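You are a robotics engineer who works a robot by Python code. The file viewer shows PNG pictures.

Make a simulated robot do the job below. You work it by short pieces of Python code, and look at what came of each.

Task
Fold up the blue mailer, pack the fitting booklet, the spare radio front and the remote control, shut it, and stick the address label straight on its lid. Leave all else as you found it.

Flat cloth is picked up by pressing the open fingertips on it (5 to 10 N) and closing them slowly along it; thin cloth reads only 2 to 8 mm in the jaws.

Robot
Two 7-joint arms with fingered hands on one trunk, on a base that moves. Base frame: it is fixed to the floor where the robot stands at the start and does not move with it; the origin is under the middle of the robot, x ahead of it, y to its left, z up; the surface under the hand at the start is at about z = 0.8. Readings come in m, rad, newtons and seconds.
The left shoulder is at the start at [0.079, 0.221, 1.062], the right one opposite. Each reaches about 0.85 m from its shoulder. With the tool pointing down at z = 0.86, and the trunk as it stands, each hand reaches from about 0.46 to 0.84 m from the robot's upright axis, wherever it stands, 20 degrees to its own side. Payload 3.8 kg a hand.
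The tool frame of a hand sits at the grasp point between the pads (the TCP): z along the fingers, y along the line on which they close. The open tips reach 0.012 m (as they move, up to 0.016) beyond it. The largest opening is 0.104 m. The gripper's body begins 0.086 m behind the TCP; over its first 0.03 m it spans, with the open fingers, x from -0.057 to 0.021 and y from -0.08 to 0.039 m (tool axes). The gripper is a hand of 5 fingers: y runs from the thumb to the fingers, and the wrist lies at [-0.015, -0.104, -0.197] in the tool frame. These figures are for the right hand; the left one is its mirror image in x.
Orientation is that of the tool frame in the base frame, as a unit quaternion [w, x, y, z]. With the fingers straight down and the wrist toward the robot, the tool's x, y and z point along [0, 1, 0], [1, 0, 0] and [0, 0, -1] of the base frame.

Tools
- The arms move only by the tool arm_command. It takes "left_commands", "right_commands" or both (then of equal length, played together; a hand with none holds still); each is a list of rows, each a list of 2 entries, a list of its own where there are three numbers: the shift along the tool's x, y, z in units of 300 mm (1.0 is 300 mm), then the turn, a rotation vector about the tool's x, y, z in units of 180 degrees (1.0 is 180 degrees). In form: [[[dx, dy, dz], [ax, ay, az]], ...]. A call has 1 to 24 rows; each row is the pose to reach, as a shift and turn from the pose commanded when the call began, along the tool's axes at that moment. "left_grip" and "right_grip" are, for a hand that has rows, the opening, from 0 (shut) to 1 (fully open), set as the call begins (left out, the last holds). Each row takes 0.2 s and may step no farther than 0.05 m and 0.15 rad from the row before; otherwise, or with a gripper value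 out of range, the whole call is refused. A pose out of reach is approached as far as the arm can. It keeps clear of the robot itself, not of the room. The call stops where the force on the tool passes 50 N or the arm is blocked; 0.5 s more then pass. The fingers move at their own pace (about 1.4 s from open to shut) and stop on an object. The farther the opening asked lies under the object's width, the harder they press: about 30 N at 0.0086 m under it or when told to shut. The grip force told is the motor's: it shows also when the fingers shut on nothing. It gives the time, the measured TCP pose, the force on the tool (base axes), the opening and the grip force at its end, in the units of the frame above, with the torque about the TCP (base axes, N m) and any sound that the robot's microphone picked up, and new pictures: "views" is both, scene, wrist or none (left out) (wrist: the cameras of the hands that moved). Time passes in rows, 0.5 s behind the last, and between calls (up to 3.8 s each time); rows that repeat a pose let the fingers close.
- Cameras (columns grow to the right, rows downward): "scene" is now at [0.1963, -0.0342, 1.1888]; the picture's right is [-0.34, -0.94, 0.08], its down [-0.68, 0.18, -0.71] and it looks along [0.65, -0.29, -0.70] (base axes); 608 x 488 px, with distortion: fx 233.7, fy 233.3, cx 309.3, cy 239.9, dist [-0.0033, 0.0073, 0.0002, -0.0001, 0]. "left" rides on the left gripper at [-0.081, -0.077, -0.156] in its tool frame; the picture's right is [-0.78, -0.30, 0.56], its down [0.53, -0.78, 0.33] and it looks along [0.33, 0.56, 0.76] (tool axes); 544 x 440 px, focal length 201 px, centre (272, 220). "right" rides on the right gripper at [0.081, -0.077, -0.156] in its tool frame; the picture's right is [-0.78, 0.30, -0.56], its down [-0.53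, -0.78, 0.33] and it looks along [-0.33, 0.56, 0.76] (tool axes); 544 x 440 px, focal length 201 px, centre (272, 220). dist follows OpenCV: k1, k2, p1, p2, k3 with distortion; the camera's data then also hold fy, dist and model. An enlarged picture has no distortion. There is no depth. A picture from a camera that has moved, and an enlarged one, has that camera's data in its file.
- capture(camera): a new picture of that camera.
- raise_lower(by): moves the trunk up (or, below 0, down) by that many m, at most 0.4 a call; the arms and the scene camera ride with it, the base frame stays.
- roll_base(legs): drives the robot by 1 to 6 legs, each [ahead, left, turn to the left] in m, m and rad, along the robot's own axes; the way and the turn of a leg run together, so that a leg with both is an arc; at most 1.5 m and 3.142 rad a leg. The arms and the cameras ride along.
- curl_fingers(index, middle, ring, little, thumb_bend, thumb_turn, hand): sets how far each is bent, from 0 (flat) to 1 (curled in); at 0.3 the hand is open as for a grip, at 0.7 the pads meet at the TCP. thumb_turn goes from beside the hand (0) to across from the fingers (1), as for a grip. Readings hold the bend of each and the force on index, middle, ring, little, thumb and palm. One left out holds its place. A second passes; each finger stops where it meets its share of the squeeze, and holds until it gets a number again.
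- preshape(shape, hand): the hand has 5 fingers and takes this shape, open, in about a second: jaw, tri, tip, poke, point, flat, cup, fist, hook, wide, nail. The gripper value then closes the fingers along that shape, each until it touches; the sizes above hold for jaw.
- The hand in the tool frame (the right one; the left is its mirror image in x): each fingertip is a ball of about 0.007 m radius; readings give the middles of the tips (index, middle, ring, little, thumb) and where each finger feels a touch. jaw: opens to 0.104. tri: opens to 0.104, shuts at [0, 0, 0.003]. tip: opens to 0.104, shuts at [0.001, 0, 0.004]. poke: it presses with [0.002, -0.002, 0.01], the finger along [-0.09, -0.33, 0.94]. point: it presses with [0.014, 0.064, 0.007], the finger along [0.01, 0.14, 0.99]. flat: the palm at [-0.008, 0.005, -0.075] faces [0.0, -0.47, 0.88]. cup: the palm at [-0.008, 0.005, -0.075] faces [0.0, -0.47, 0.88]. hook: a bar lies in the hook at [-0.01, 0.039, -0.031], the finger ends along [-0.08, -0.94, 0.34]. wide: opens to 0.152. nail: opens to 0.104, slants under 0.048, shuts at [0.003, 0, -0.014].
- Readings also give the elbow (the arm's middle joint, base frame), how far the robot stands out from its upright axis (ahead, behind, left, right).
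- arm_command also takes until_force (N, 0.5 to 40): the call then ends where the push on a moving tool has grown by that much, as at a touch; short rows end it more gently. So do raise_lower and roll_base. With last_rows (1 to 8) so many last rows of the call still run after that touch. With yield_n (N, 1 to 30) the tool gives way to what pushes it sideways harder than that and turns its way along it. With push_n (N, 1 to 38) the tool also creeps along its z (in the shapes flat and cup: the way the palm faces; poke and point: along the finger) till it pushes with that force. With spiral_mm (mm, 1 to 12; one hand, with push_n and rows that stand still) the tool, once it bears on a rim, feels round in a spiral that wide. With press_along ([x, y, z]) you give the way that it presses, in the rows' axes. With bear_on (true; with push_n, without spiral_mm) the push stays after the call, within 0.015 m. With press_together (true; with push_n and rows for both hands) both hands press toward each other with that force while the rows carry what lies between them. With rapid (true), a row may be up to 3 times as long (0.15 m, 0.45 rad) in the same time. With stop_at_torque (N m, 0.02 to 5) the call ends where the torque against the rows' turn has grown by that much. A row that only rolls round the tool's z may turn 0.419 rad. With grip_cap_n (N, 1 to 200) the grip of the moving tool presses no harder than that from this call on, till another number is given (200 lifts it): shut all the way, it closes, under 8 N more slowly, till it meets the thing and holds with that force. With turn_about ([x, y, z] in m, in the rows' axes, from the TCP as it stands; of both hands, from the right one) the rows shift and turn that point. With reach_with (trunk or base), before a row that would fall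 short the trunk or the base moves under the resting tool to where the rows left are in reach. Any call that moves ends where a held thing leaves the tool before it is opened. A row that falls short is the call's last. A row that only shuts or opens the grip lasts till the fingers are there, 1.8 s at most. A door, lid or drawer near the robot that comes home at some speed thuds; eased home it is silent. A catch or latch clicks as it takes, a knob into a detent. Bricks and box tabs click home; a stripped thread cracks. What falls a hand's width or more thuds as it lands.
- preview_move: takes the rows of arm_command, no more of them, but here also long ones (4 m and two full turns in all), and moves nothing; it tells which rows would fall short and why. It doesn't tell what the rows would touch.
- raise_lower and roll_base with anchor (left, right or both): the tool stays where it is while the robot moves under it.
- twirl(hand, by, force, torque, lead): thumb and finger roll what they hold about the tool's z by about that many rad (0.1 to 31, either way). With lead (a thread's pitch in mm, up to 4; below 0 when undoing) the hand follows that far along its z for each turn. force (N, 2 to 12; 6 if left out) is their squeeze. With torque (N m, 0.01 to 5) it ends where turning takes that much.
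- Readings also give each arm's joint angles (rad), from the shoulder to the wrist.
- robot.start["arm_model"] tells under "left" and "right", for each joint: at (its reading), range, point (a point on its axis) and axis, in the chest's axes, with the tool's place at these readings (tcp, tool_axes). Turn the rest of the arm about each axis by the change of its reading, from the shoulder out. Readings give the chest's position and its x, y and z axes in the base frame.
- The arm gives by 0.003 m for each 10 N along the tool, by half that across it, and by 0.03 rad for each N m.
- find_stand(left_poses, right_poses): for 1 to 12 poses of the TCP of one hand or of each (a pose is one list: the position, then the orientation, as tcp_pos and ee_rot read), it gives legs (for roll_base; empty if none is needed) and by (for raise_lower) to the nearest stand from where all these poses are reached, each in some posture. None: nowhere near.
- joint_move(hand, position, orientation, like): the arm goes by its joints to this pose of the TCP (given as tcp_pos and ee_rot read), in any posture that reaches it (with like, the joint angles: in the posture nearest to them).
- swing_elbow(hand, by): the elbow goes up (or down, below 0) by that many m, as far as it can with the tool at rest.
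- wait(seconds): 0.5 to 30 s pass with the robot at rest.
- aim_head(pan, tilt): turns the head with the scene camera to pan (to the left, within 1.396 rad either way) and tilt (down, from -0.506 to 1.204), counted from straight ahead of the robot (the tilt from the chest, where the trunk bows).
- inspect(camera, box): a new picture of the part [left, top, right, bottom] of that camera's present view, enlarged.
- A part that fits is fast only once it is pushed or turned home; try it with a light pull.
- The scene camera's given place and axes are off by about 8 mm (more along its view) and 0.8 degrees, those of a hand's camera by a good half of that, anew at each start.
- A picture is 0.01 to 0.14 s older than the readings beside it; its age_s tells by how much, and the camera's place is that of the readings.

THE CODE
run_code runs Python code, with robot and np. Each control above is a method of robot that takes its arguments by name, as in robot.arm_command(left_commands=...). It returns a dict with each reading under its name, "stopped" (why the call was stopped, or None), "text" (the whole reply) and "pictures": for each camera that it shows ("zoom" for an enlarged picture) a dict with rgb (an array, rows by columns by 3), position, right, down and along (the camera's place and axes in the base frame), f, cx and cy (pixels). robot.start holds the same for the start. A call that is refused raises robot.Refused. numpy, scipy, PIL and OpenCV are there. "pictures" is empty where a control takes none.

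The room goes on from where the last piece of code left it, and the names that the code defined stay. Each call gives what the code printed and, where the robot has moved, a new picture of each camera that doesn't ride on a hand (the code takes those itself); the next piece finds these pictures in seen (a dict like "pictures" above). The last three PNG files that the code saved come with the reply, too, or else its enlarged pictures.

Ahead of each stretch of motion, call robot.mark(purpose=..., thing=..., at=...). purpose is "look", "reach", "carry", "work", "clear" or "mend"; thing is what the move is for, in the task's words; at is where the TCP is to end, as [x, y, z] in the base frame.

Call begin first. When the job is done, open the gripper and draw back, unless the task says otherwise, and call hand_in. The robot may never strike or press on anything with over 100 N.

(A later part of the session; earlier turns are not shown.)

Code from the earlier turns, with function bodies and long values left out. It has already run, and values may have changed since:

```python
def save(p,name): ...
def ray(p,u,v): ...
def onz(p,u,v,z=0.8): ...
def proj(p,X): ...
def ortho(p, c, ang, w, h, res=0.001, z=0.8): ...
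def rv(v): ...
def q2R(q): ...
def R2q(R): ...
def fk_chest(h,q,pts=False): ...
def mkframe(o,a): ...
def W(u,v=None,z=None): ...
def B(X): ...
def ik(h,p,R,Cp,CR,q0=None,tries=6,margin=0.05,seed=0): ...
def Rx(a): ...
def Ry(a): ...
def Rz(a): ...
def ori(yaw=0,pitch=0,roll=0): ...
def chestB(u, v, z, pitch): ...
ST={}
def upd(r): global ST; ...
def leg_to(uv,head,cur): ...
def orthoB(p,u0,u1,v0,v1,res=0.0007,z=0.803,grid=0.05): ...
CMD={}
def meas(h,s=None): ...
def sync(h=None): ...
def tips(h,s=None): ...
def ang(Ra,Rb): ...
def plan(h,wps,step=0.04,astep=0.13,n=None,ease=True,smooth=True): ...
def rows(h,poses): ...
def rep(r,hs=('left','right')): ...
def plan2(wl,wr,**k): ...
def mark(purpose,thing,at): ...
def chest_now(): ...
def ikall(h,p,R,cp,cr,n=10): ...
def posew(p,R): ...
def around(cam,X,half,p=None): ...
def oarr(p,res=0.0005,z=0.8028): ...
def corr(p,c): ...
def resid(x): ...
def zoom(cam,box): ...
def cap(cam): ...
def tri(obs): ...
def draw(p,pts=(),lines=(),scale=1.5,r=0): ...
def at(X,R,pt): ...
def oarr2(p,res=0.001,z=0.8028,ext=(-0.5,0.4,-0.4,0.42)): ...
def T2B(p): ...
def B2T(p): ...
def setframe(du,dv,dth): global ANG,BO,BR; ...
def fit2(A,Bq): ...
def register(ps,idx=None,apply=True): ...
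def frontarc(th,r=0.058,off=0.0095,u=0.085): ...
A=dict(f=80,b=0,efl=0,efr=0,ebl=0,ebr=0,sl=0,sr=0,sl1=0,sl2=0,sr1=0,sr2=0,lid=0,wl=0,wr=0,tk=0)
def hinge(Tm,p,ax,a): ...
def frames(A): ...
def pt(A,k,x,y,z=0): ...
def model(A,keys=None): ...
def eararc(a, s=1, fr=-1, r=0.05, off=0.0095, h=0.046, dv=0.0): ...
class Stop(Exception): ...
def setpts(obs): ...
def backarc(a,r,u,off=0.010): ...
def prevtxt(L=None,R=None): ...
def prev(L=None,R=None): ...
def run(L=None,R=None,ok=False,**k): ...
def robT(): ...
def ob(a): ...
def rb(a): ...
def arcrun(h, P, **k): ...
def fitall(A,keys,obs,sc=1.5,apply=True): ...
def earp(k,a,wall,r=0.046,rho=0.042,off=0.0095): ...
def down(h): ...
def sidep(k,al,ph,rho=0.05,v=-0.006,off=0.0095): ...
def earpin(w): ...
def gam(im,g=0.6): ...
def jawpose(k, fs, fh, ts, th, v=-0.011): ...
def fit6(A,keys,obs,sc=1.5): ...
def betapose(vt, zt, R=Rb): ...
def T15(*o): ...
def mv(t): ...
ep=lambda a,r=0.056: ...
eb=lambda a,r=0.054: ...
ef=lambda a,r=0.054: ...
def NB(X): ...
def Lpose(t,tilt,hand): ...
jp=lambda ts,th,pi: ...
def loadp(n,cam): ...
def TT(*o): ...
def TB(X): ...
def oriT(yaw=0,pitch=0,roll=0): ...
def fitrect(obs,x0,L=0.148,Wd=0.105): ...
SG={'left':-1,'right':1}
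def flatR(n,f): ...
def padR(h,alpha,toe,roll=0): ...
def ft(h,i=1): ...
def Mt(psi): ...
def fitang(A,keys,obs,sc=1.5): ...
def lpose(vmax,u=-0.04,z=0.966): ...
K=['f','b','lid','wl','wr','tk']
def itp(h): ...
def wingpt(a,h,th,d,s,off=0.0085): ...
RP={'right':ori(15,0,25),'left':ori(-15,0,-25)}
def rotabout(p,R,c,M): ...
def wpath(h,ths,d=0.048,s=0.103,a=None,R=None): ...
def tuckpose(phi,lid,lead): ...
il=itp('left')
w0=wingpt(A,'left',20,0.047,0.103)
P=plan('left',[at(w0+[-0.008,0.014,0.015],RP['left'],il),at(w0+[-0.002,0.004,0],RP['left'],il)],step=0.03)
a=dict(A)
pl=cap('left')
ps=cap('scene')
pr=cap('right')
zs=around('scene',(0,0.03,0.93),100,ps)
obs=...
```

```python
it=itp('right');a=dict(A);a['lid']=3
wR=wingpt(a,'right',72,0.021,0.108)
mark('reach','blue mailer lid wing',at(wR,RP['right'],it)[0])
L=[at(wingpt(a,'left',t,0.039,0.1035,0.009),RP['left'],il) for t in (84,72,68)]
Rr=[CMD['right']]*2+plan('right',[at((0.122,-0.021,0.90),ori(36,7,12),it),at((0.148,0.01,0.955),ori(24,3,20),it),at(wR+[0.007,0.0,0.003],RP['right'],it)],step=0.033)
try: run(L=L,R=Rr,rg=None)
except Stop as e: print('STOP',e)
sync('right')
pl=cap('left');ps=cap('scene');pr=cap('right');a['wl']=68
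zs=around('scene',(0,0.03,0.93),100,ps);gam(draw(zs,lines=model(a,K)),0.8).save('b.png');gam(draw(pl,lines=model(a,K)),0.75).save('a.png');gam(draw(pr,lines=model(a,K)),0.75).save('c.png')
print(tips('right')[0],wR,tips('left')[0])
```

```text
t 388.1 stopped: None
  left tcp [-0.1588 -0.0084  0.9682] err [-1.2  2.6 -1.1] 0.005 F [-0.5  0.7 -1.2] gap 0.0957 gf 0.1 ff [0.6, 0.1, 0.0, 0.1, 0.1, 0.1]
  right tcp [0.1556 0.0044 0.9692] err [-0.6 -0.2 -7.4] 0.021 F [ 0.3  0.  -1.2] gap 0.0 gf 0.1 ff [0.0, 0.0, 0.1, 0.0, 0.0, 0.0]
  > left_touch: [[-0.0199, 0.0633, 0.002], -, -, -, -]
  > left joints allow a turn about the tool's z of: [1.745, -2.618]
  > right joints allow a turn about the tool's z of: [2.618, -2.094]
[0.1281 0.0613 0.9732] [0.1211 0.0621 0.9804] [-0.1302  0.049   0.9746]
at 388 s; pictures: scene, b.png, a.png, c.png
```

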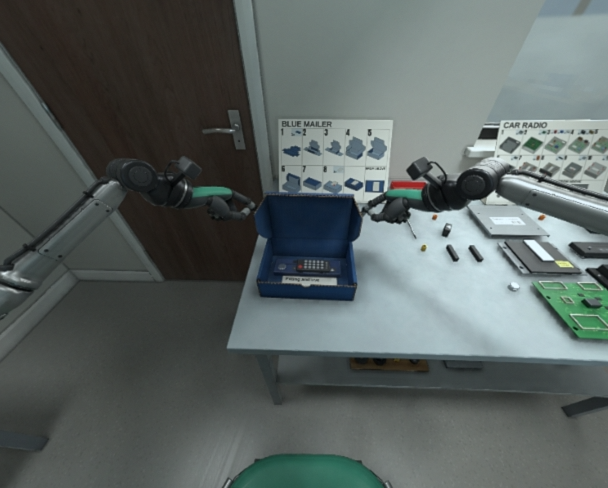

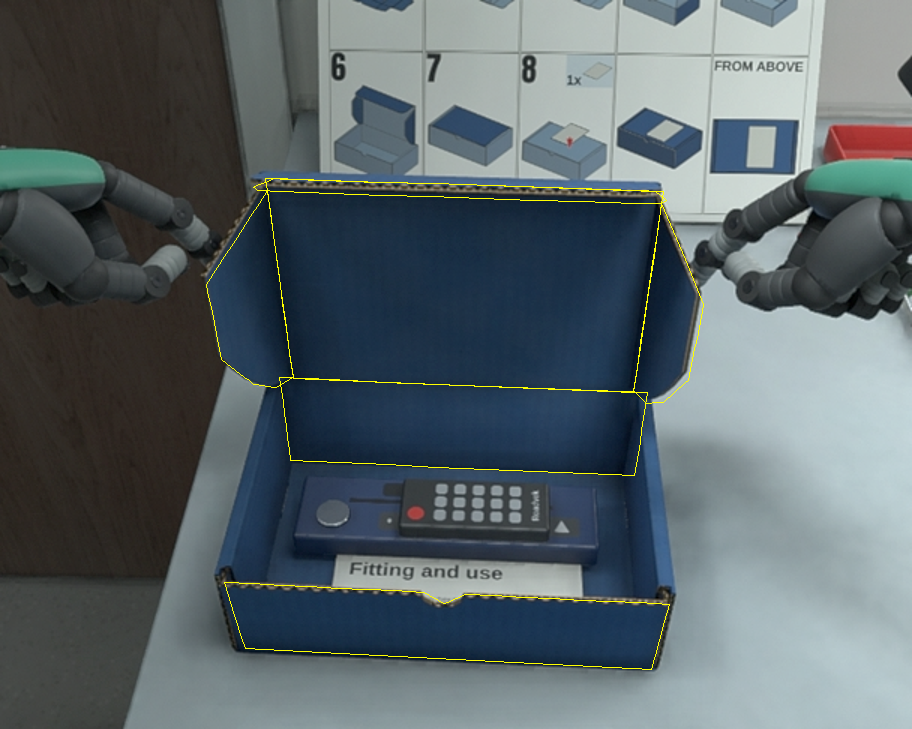

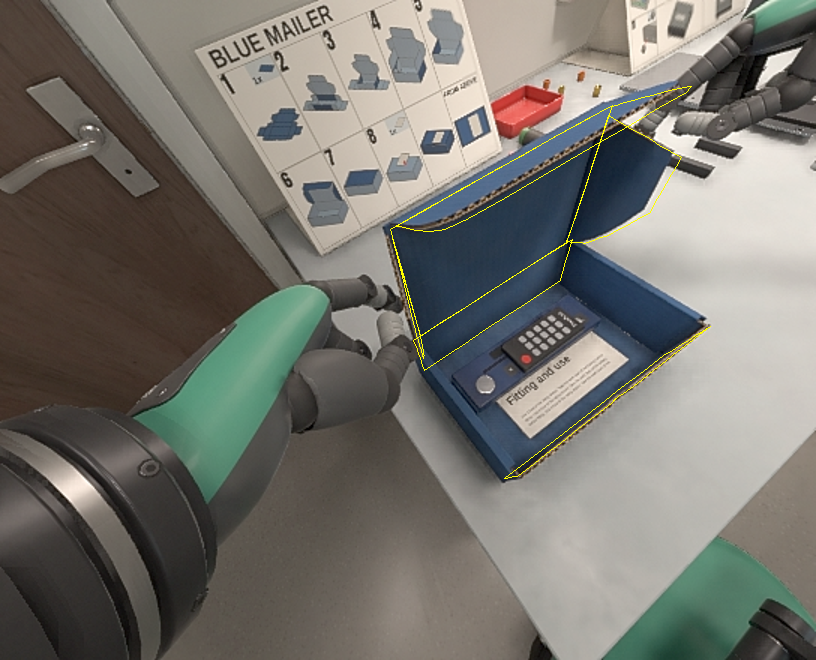

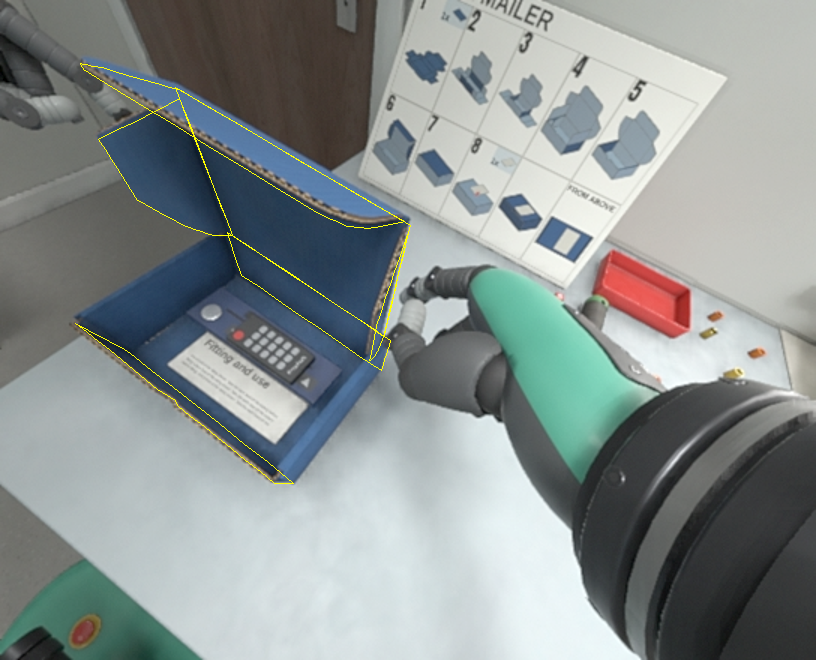

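```python
setframe(-0.002,0,0)
A['lid']=1.2
def both(lid,tl,tr):
    a=dict(A);a['lid']=lid
    return at(wingpt(a,'left',tl,0.038,0.103,0.0085),RP['left'],il),at(wingpt(a,'right',tr,0.022,0.106,0.0085),RP['right'],it)
S=[both(1.2,74,72),both(1.2,83,84),both(1.5,92,95),both(3,97,101),both(7,97,101),both(12,97,101)]
mark('work','blue mailer lid',both(56,97,101)[1][0])
run(L=[s[0] for s in S],R=[s[1] for s in S])
pl=cap('left');ps=cap('scene');pr=cap('right');a=dict(A);a.update(lid=12,wl=94,wr=97)
zs=around('scene',(0,0.03,0.93),100,ps);gam(draw(zs,lines=model(a,K)),0.8).save('b.png');gam(draw(pl,lines=model(a,K)),0.75).save('a.png');gam(draw(pr,lines=model(a,K)),0.75).save('c.png')
print(tips('right')[0],tips('left')[0])
```

```text
box in table frame [-0.1151  0.0164] -1.9779286758638508
t 389.8 stopped: None
  left tcp [-0.1388 -0.0331  0.9624] err [-0.4 -0.5  0.8] 0.006 F [-2.6  1.   1.1] gap 0.0001 gf 0.1 ff [2.4, 0.0, 0.0, 0.1, 0.0, 0.1]
  right tcp [ 0.1377 -0.0144  0.9667] err [-1.1  3.3 -0.2] 0.011 F [2.4 0.7 0.3] gap 0.0 gf 0.1 ff [2.6, 0.0, 0.0, 0.0, 0.1, 0.1]
  > left_touch: [[-0.0193, 0.0678, 0.0053], -, -, -, -]
  > right_touch: [[0.0184, 0.0677, 0.005], -, -, -, -]
  > left joints allow a turn about the tool's z of: [2.094, -2.967]
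  > right joints allow a turn about the tool's z of: [2.793, -2.443]
[0.1089 0.0436 0.9735] [-0.1106  0.0245  0.9684]
at 390 s; pictures: scene, b.png, a.png, c.png
```

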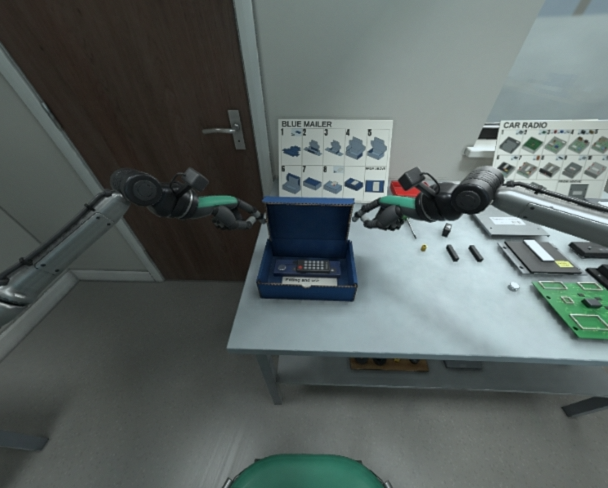

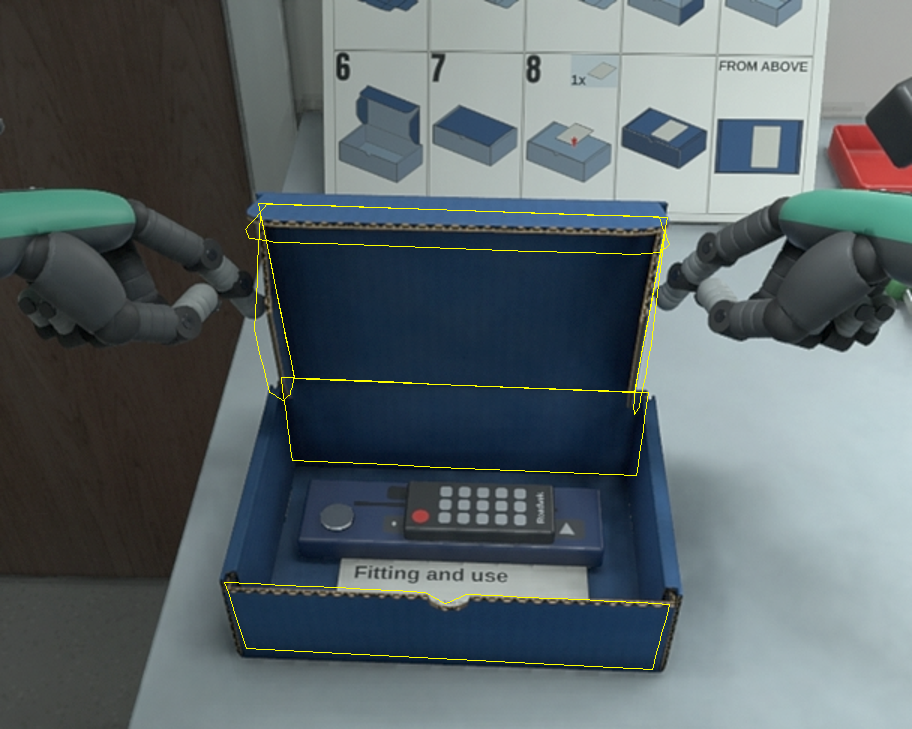

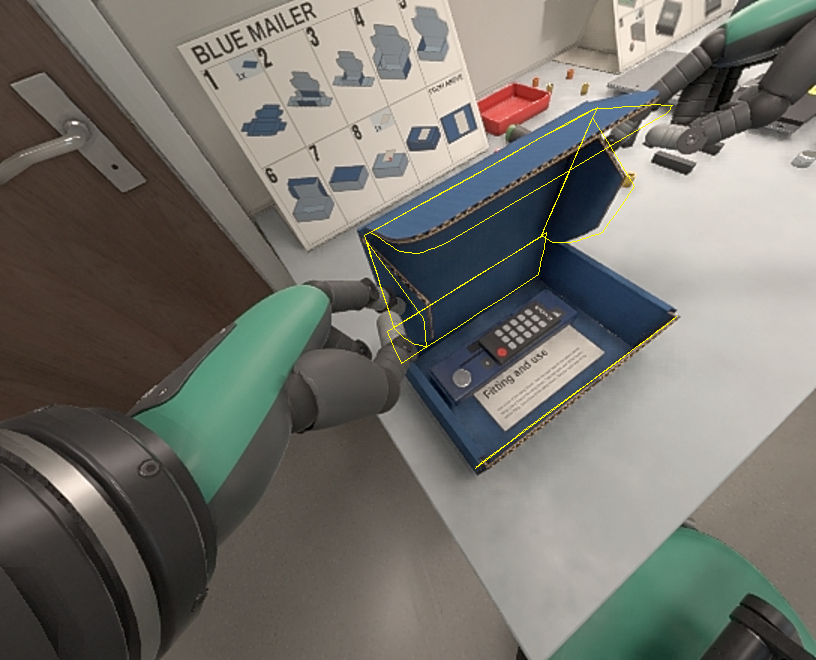

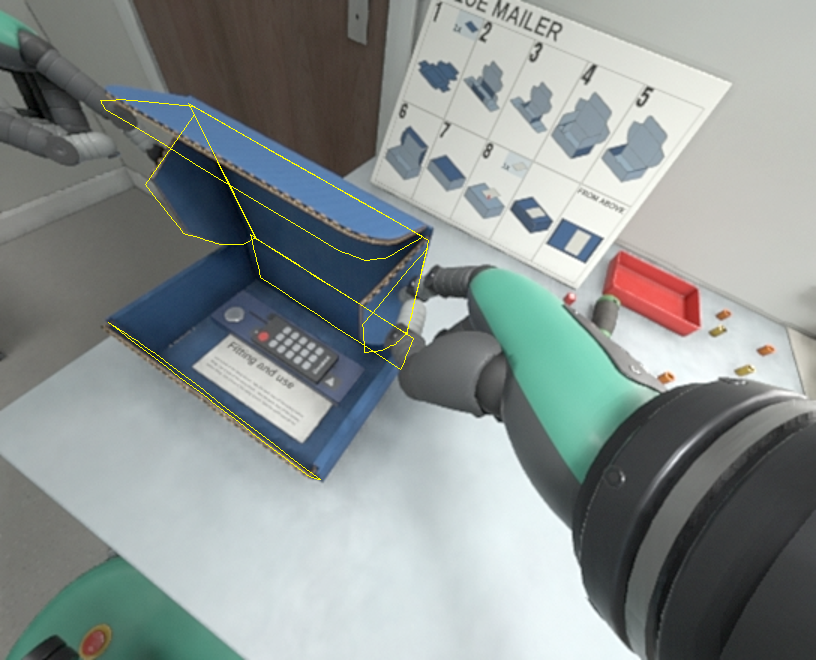

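```python
S=[both(x,96,100) for x in (18,25,32,39)]
S=[((s[0][0]+[0,0,-0.002],s[0][1]),(s[1][0]+[0,0,-0.002],s[1][1])) for s in S]
run(L=[s[0] for s in S],R=[s[1] for s in S])
pl=cap('left');ps=cap('scene');pr=cap('right');a=dict(A);a.update(lid=37,wl=96,wr=98)
zs=around('scene',(0,0.03,0.93),100,ps);gam(draw(zs,lines=model(a,K)),0.8).save('b.png');gam(draw(pl,lines=model(a,K)),0.75).save('a.png');gam(draw(pr,lines=model(a,K)),0.75).save('c.png')
print(tips('right')[0],tips('left')[0])
```

```text
t 391.2 stopped: None
  left tcp [-0.1391 -0.0697  0.9255] err [0.1 0.7 0.6] 0.004 F [ 0.5 -0.7  0.3] gap 0.0001 gf 0.1 ff [0.0, 0.1, 0.0, 0.0, 0.0, 0.1]
  right tcp [ 0.139  -0.0572  0.9353] err [-0.2  2.3 -1.1] 0.003 F [ 0.2 -0.1 -0.6] gap 0.0962 gf 0.0 ff [0.1, 0.0, 0.1, 0.0, 0.0, 0.0]
  > left joints allow a turn about the tool's z of: [3.142, -2.793]
  > right joints allow a turn about the tool's z of: [2.443, -3.316]
[ 0.1101 -0.0005  0.9409] [-0.1106 -0.0122  0.9313]
at 391 s; pictures: scene, b.png, a.png, c.png
```

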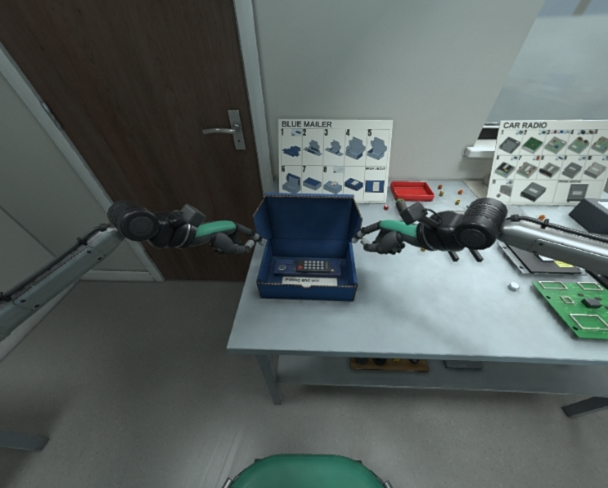

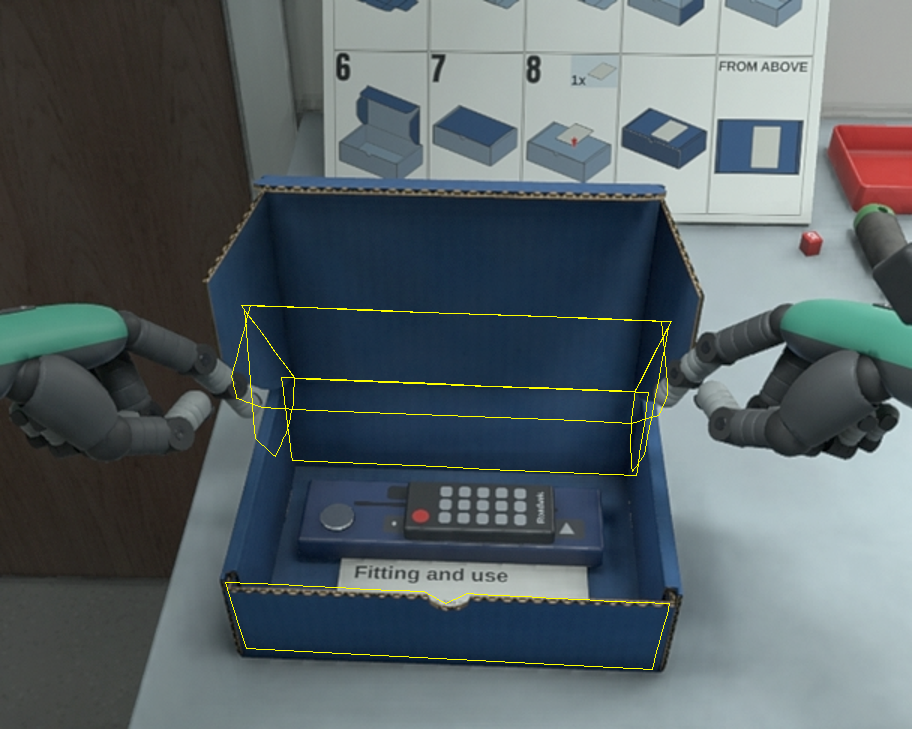

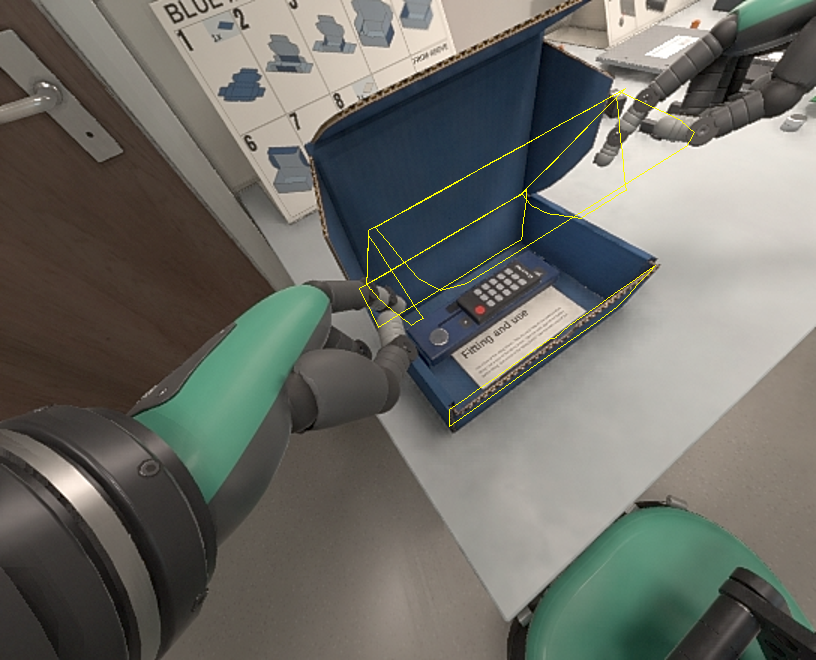

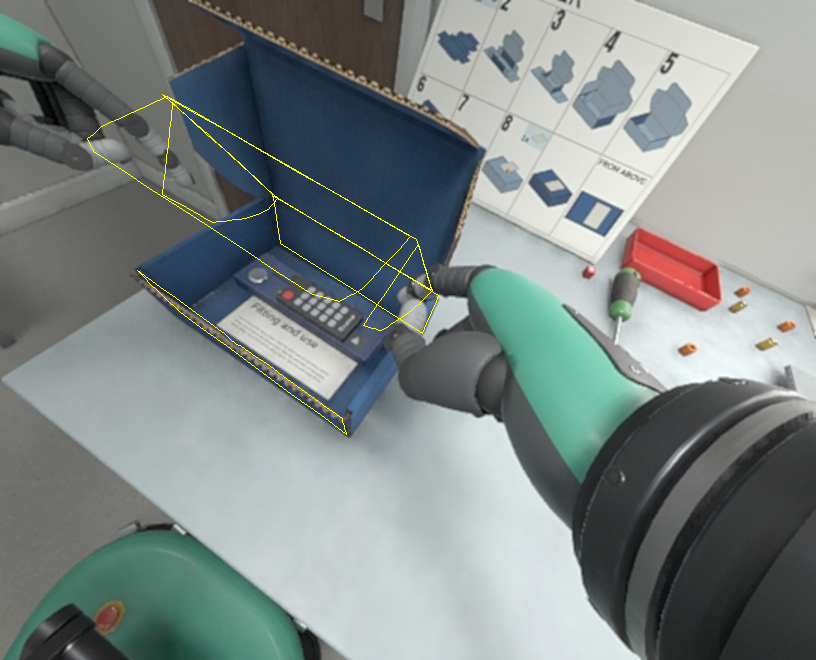

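```python
obs=[(zs,231,588,'f',-115,-144.5),(zs,670,603,'f',115,-144.5),(zs,244,656,'base',-116,-75),(zs,659,671,'base',116,-75),(zs,259,179,'lid',-106.5,288.5),(zs,664,187,'lid',106.5,288.5),
(zs,207,282,'wl',-168.5,259),(zs,220,352,'wl',-168.5,208),(zs,701,296,'wr',168.5,259),(zs,293,189,'tk',-84,353),(zs,630,198,'tk',84,353),
(pl,613,80,'wr',168.5,259),(pl,310,146,'lid',-106.5,288.5),(pl,658,267,'f',115,-144.5),(pl,456,416,'f',-115,-144.5),(pl,525,191,'lid',106.5,145),
(pr,171,78,'wl',-168.5,259),(pr,482,148,'lid',106.5,288.5),(pr,134,274,'f',-115,-144.5),(pr,346,430,'f',115,-144.5),(pr,273,194,'lid',-106.5,145)]
A.update(wl=63,wr=72,lid=2)
fitall(A,['lid','wl','wr','tk'],obs)
gam(draw(zs,lines=model(A,K)),0.8).save('b.png');gam(draw(pl,lines=model(A,K)),0.75).save('a.png');gam(draw(pr,lines=model(A,K)),0.75).save('c.png')
hinge0=pt(A,'lid',0,0.145)
def lidpt(x,s,d,lid):
    a=dict(A);a['lid']=lid;return pt(a,'lid',x,0.145+s,d)
CY={'left':23,'right':25};DT={'left':0.036,'right':0.029}
def corner(h,lid,dx=0,s=0.102,dd=0,g=None):
    # thumb on the wing, index behind the lid; returns the TCP pose
    sg=SG[h];R=Rx(A['b']-90+lid)@ori(sg*CY[h],0,sg*12)
    th=lidpt(sg*(0.1065+0.0085-DT[h]*np.tan(np.radians(5))+dx),s,DT[h]+dd,lid)
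    return at(th,R,THUMB[h])
GAP={h:(DT[h]+0.0085)/np.cos(np.radians(CY[h]))-0.015 for h in SG};print(GAP)
THUMB={h:np.array([0,-(GAP[h]/2+0.008),0.003]) for h in SG}
for h in SG:
    p,R=corner(h,A['lid']);print(h,'thumb',p+R@THUMB[h],'index',p+R@[0,GAP[h]/2+0.007,0.004],lidpt(0,0.102,0,A['lid']))
w={h:[at((SG[h]*0.16,-0.012,0.95),RP[h],itp(h)),corner(h,A['lid'],0.075,0.115,0.004)] for h in SG}
L,Rr=plan2(w['left'],w['right'])
print(prevtxt(L+[corner('left',x) for x in (2,20,40,58)],Rr+[corner('right',x) for x in (2,20,40,58)]))
```

```text
[ 0.8 -2.7  0.9] {'lid': 1.0, 'wl': 66.8, 'wr': 74.0, 'tk': 65.5} res mm [-1.9  0.7  2.1  1.2  1.2  0.5 -0.6  0.8  3.8 -0.4 -0.7  0.2 -0.8  0.1 -0.1  4.1  0.   1.  -4.6  0.2  2.1 -0.2 -1.1 -1.9 -4.4 -1.2  0.  -2.4 -0.9
 -2.4 -4.   4.3  0.   1.2  3.3  1.1 -0.4  0.5 -1.8 -6.8  2.5  7. ]
box in table frame [-0.1143  0.0138] -1.0280917018521638
{'left': np.float64(0.03334303679453568), 'right': np.float64(0.026376671961093452)}
left thumb [-0.1119  0.0469  0.9757] index [-0.0928  0.0912  0.9728] [0.     0.0829 0.9742]
right thumb [0.1125 0.0539 0.9754] index [0.0948 0.0912 0.9728] [0.     0.0829 0.9742]
every row is in reach
at 391 s; pictures: scene, b.png, a.png, c.png
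```

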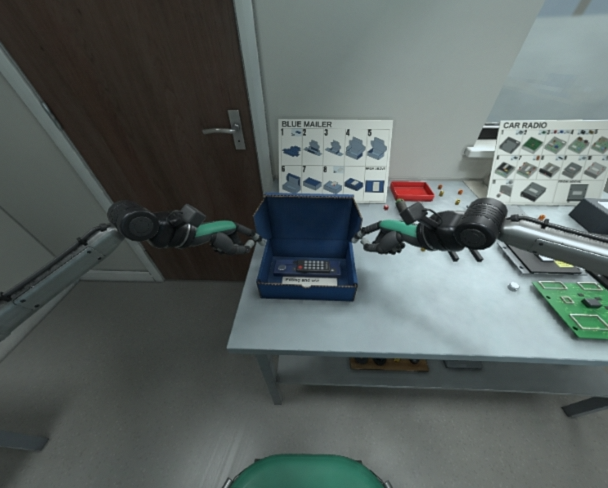

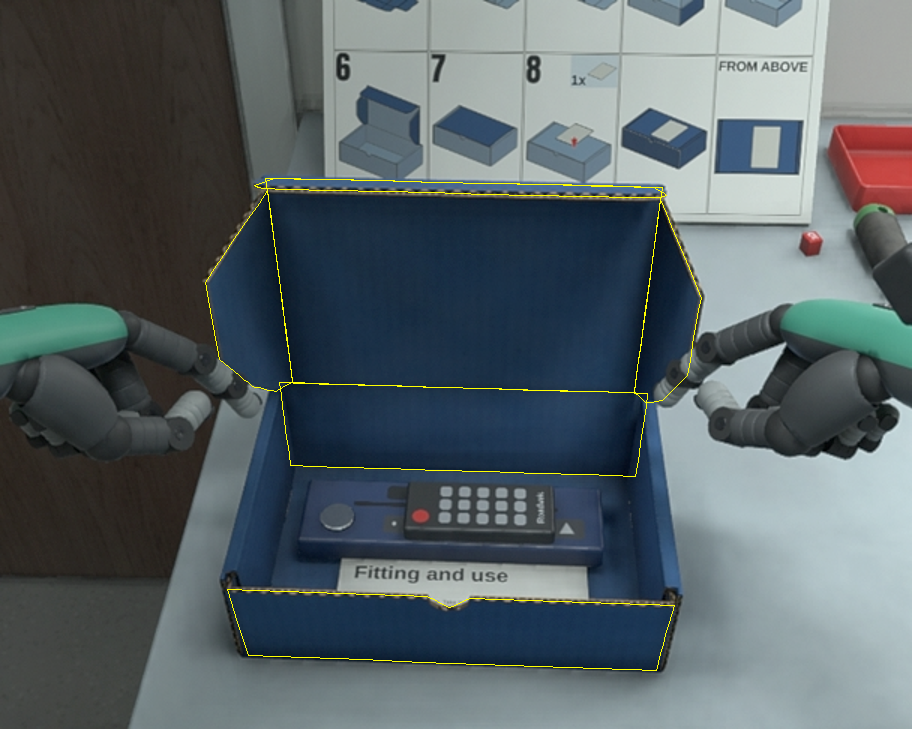

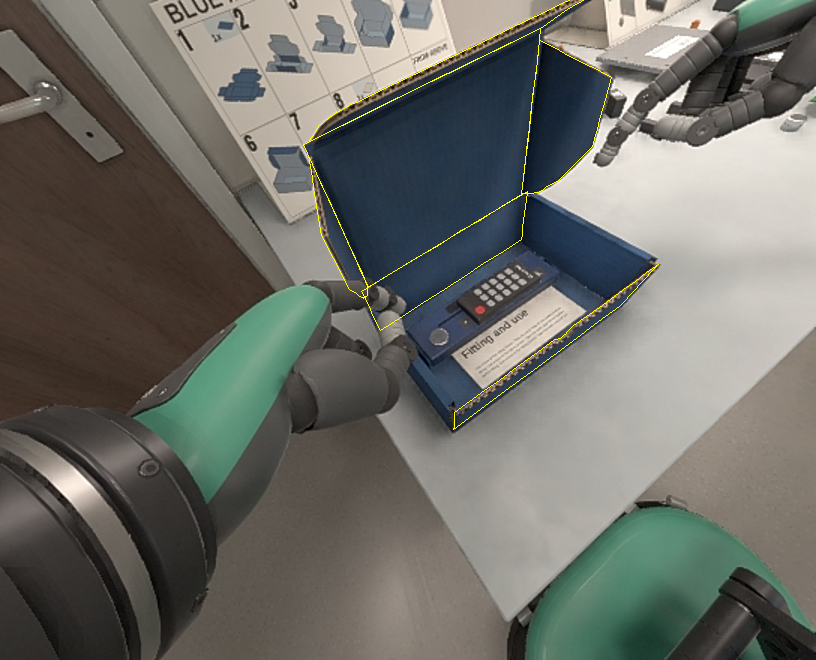

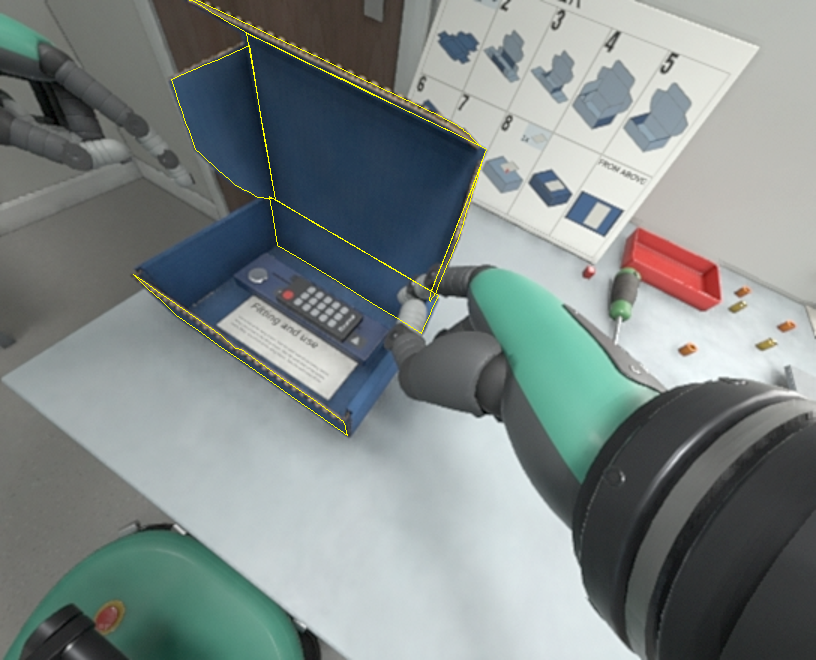

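```python
mark('mend','blue mailer lid',corner('right',A['lid'])[0])
run(L=L,R=Rr,quiet=True)
upd(robot.preshape(shape='tip',hand='left'));upd(robot.preshape(shape='tip',hand='right'))
P={h:plan(h,[corner(h,A['lid'],0.035,0.108,-0.004)],n=4) for h in SG}
run(L=P['left'],R=P['right'],lg=GAP['left']/0.104,rg=GAP['right']/0.104,hold=1)
for h in SG: print(h,ST[h+'_fingertips'],tips(h)[[0,4]])
pl=cap('left');ps=cap('scene');pr=cap('right')
zs=around('scene',(0,0.03,0.95),110,ps);gam(draw(zs,lines=model(A,K)),0.8).save('b.png');gam(draw(pl,lines=model(A,K)),0.75).save('a.png');gam(draw(pr,lines=model(A,K)),0.75).save('c.png')
```

```text
t 397.9 stopped: None
  left tcp [-0.1389  0.074   0.9841] err [-1.1 -0.2  0.6] 0.009 F [-0.1  0.5 -0.2] gap 0.0363 gf 0.1 ff [0.0, 0.1, 0.0, 0.0, 0.1, 0.0]
  right tcp [0.1377 0.0797 0.9818] err [-1.4  1.9 -1.5] 0.003 F [ 0.5 -0.2 -0.3] gap 0.0268 gf 0.0 ff [0.0, 0.0, 0.1, 0.0, 0.0, 0.1]
  > left joints allow a turn about the tool's z of: [0.873, -1.92]
  > right joints allow a turn about the tool's z of: [1.92, -1.047]
left [[0.0009, 0.0243, 0.0047], [0.0082, -0.0035, -0.0474], [0.0254, -0.0079, -0.0546], [0.0363, -0.0085, -0.0619], [-0.0008, -0.0246, 0.0026]] [[-0.1292  0.0961  0.9783]
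 [-0.1473  0.0508  0.9827]]
right [[0.0003, 0.0198, 0.004], [-0.0095, -0.0026, -0.0466], [-0.0251, -0.0067, -0.0564], [-0.0357, -0.0075, -0.0624], [0.0008, -0.0216, 0.0034]] [[0.1283 0.097  0.9772]
 [0.1454 0.0593 0.9795]]
at 398 s; pictures: scene, b.png, a.png, c.png
```

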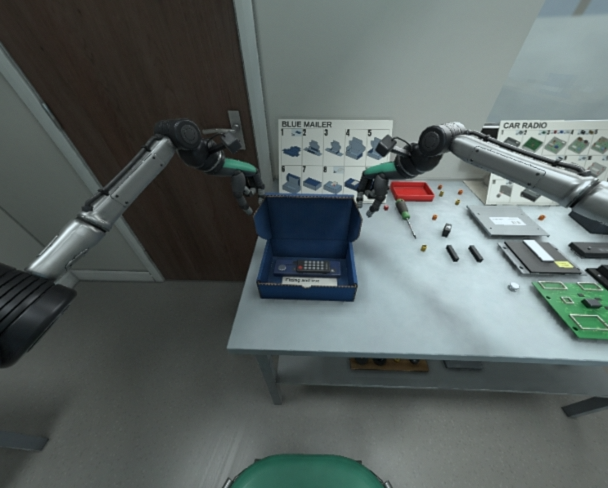

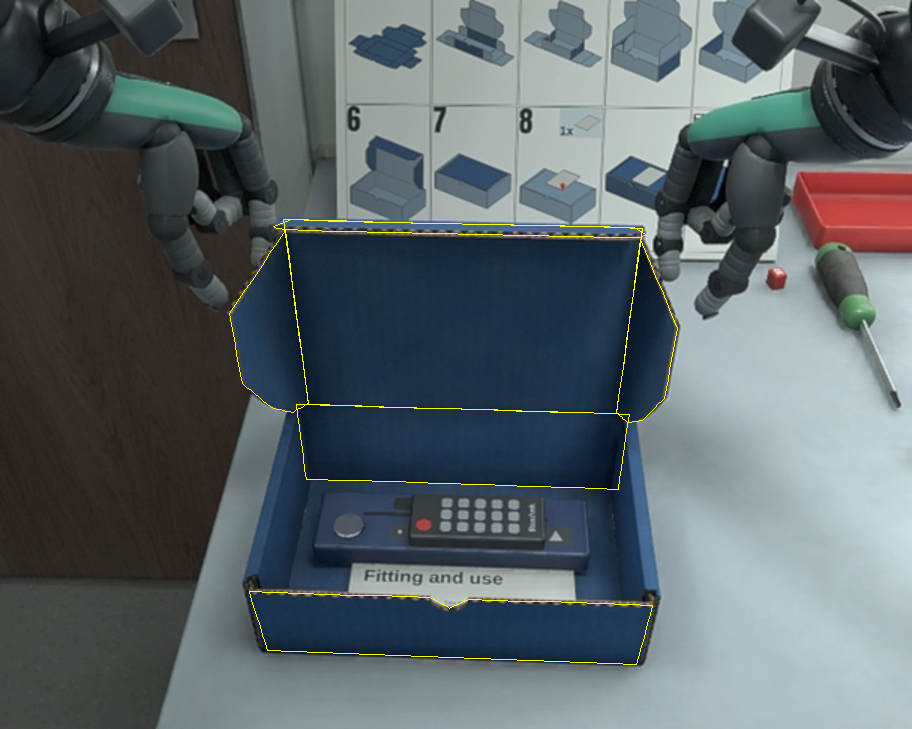

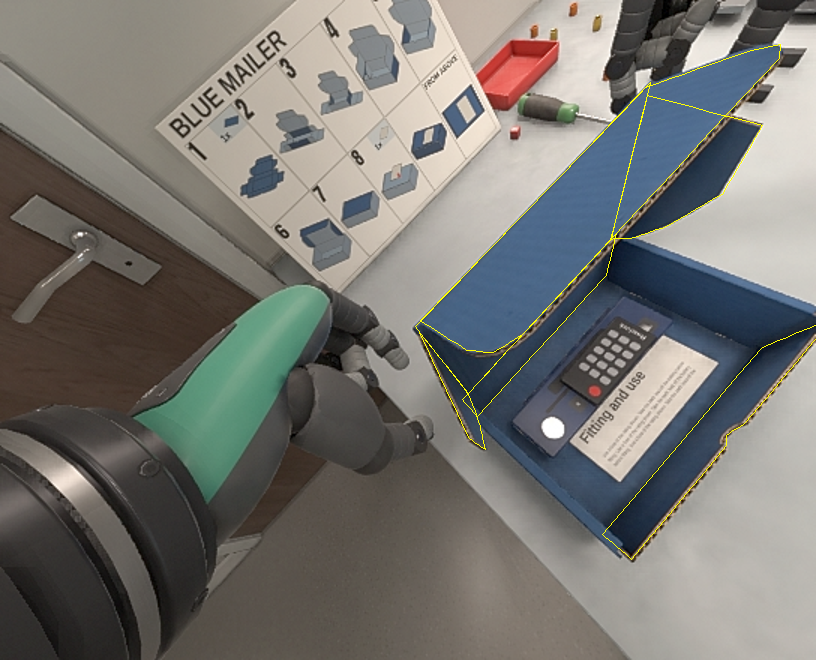

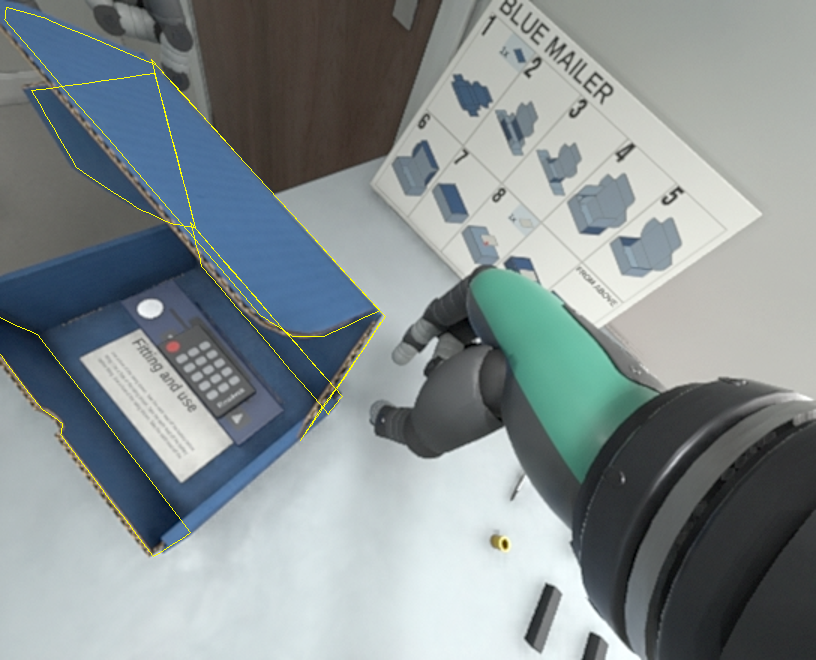

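```python
mark('work','blue mailer lid',corner('right',57)[0])
seq=[(1,0.022,0.109,-0.005),(1,0.009,0.110,-0.004),(1,0.001,0.110,-0.002),(4,0,0.107,0),(10,0,0.103,0),(17,0,0.100,0)]
P={h:[corner(h,*x) for x in seq] for h in SG}
run(L=P['left'],R=P['right'])
def shots(a,c=(0,0.03,0.93),lines=True):
    global pl,ps,pr,zs
    pl=cap('left');ps=cap('scene');pr=cap('right');zs=around('scene',c,110,ps);m=model(a,K) if lines else ()
    gam(draw(zs,lines=m),0.8).save('b.png');gam(draw(pl,lines=m),0.75).save('a.png');gam(draw(pr,lines=m),0.75).save('c.png')
a=dict(A);a.update(lid=16,wl=94,wr=94);shots(a)
for h in SG: print(h,tips(h)[[0,4]])
```

```text
t 399.7 stopped: None
  left tcp [-0.1049  0.0437  0.9685] err [-2.1  1.9 -0.8] 0.009 F [-2.2 -0.4  1.6] gap 0.0324 gf 0.1 ff [0.1, 0.6, 0.0, 0.0, 1.9, 0.1]
  right tcp [0.1044 0.0486 0.9685] err [ 0.3  3.4 -1.7] 0.005 F [ 1.1 -0.  -0.6] gap 0.0238 gf 0.0 ff [0.0, 0.1, 0.0, 0.0, 1.5, 0.1]
  > left_touch: [-, [0.0035, 0.008, -0.0292], -, -, [-0.0055, -0.0209, 0.0049]]
  > right_touch: [-, -, -, -, [0.0049, -0.0173, 0.0049]]
  > left joints allow a turn about the tool's z of: [1.92, -2.967]
  > right joints allow a turn about the tool's z of: [2.967, -2.094]
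left [[-0.0952  0.0665  0.969 ]
 [-0.1138  0.0227  0.9596]]
right [[0.095  0.0665 0.9689]
 [0.1133 0.0311 0.9598]]
at 400 s; pictures: scene, b.png, a.png, c.png
```

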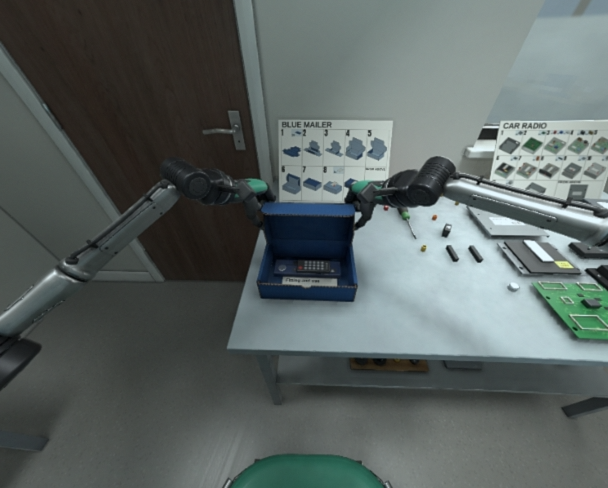

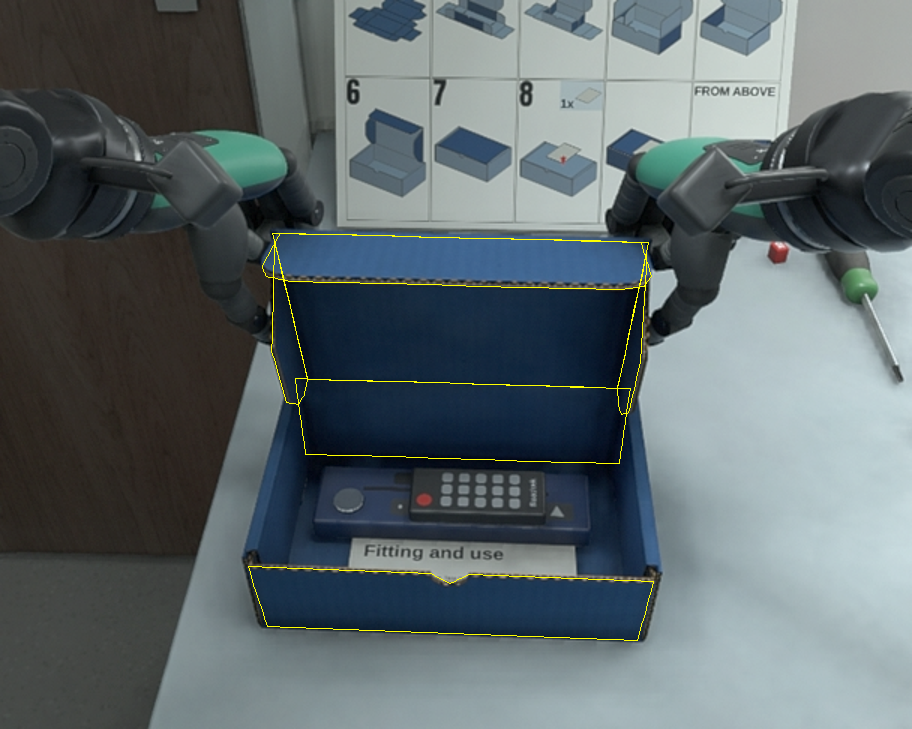

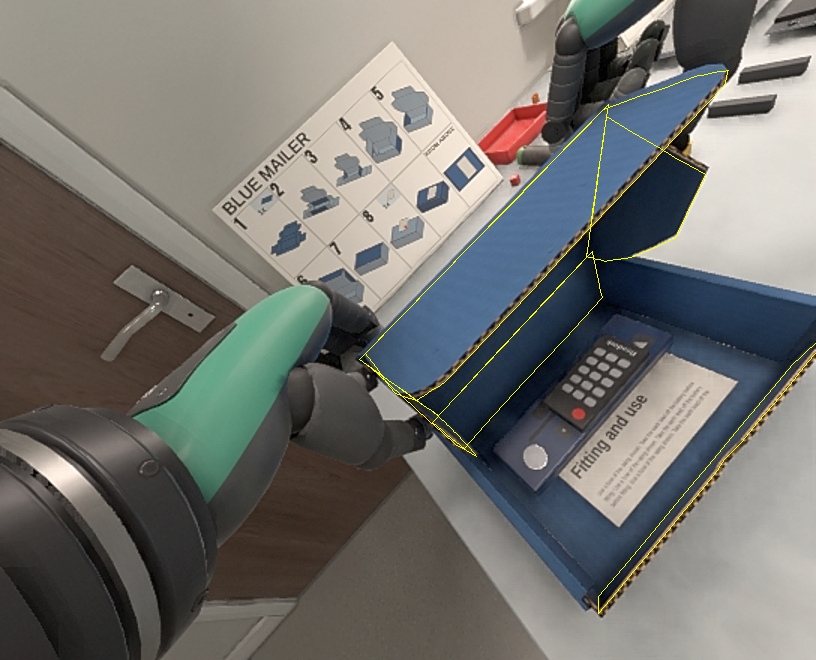

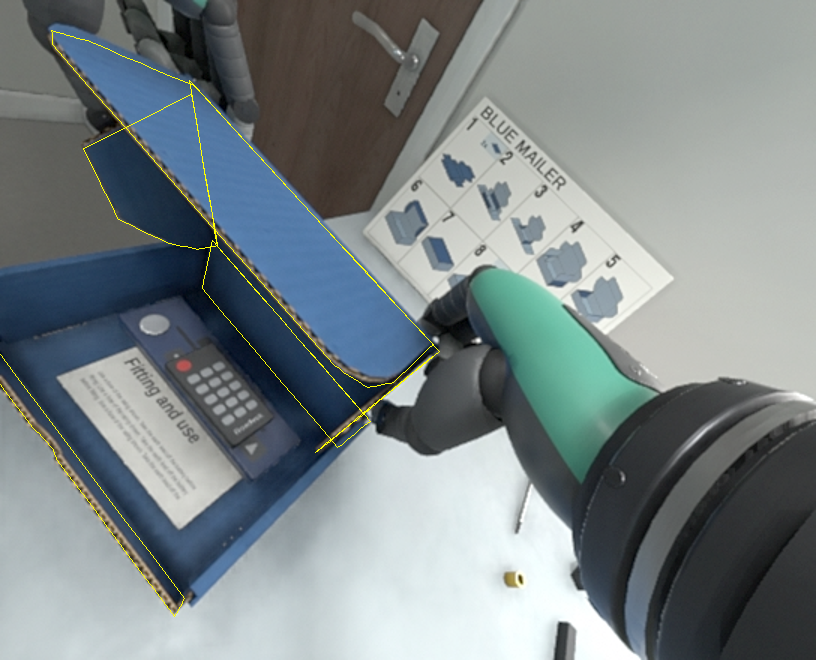

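```python
seq=[(23,0,0.100,0),(30,0,0.100,0),(37,0,0.100,0)]
P={h:[corner(h,*x) for x in seq] for h in SG}
r=run(L=P['left'],R=P['right'])
Fm=max(np.linalg.norm(r[h+'_ft_force']) for h in SG)
if Fm<6:
    seq=[(44,0,0.100,0),(51,0,0.100,0),(57,0,0.100,0)]
    P={h:[corner(h,*x) for x in seq] for h in SG}
    r=run(L=P['left'],R=P['right'])
    a=dict(A);a.update(lid=56,wl=93,wr=93)
else: a=dict(A);a.update(lid=36,wl=93,wr=93)
shots(a,(0,0,0.9))
for h in SG: print(h,tips(h)[[0,4]])
```

```text
t 400.9 stopped: None
  left tcp [-0.1042  0.0114  0.9516] err [-1.4  0.6  0.6] 0.007 F [-2.8 -0.1  2.7] gap 0.0359 gf 5.9 ff [0.0, 1.9, 0.0, 0.0, 1.6, 0.0]
  right tcp [0.1049 0.015  0.9531] err [0.8 1.3 0.2] 0.004 F [1.1 0.5 1.4] gap 0.0267 gf 0.1 ff [0.2, 0.1, 0.0, 0.0, 1.8, 0.1]
  > left_touch: [-, [0.0029, 0.0129, -0.0295], -, -, [-0.0063, -0.0218, 0.0035]]
  > right_touch: [-, -, -, -, [0.0058, -0.0177, 0.0042]]
  > left joints allow a turn about the tool's z of: [3.491, -2.269]
  > right joints allow a turn about the tool's z of: [2.443, -0.524]
t 402.2 stopped: None
  left tcp [-0.1027 -0.0127  0.9237] err [ 0.1 -0.7  0.6] 0.008 F [-1.6  0.2  3. ] gap 0.0308 gf 1.4 ff [1.1, 0.5, 0.0, 0.1, 1.3, 0.0]
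  right tcp [ 0.1047 -0.0086  0.9249] err [ 0.6  1.3 -1. ] 0.006 F [1.2 0.  0.3] gap 0.0255 gf 0.1 ff [0.2, 0.1, 0.0, 0.0, 1.6, 0.1]
  > left_touch: [[-0.0016, 0.0167, 0.0034], [0.0034, 0.0106, -0.0313], -, -, [-0.0041, -0.0186, 0.0039]]
  > right_touch: [-, -, -, -, [0.006, -0.0181, 0.0049]]
  > left joints allow a turn about the tool's z of: [5.061, -0.698]
  > right joints allow a turn about the tool's z of: [3.142, -5.236]
left [[-0.0931  0.0025  0.9371]
 [-0.1109 -0.0215  0.9067]]
right [[ 0.0948  0.0048  0.9377]
 [ 0.1139 -0.018   0.9066]]
at 402 s; pictures: scene, b.png, a.png, c.png
```

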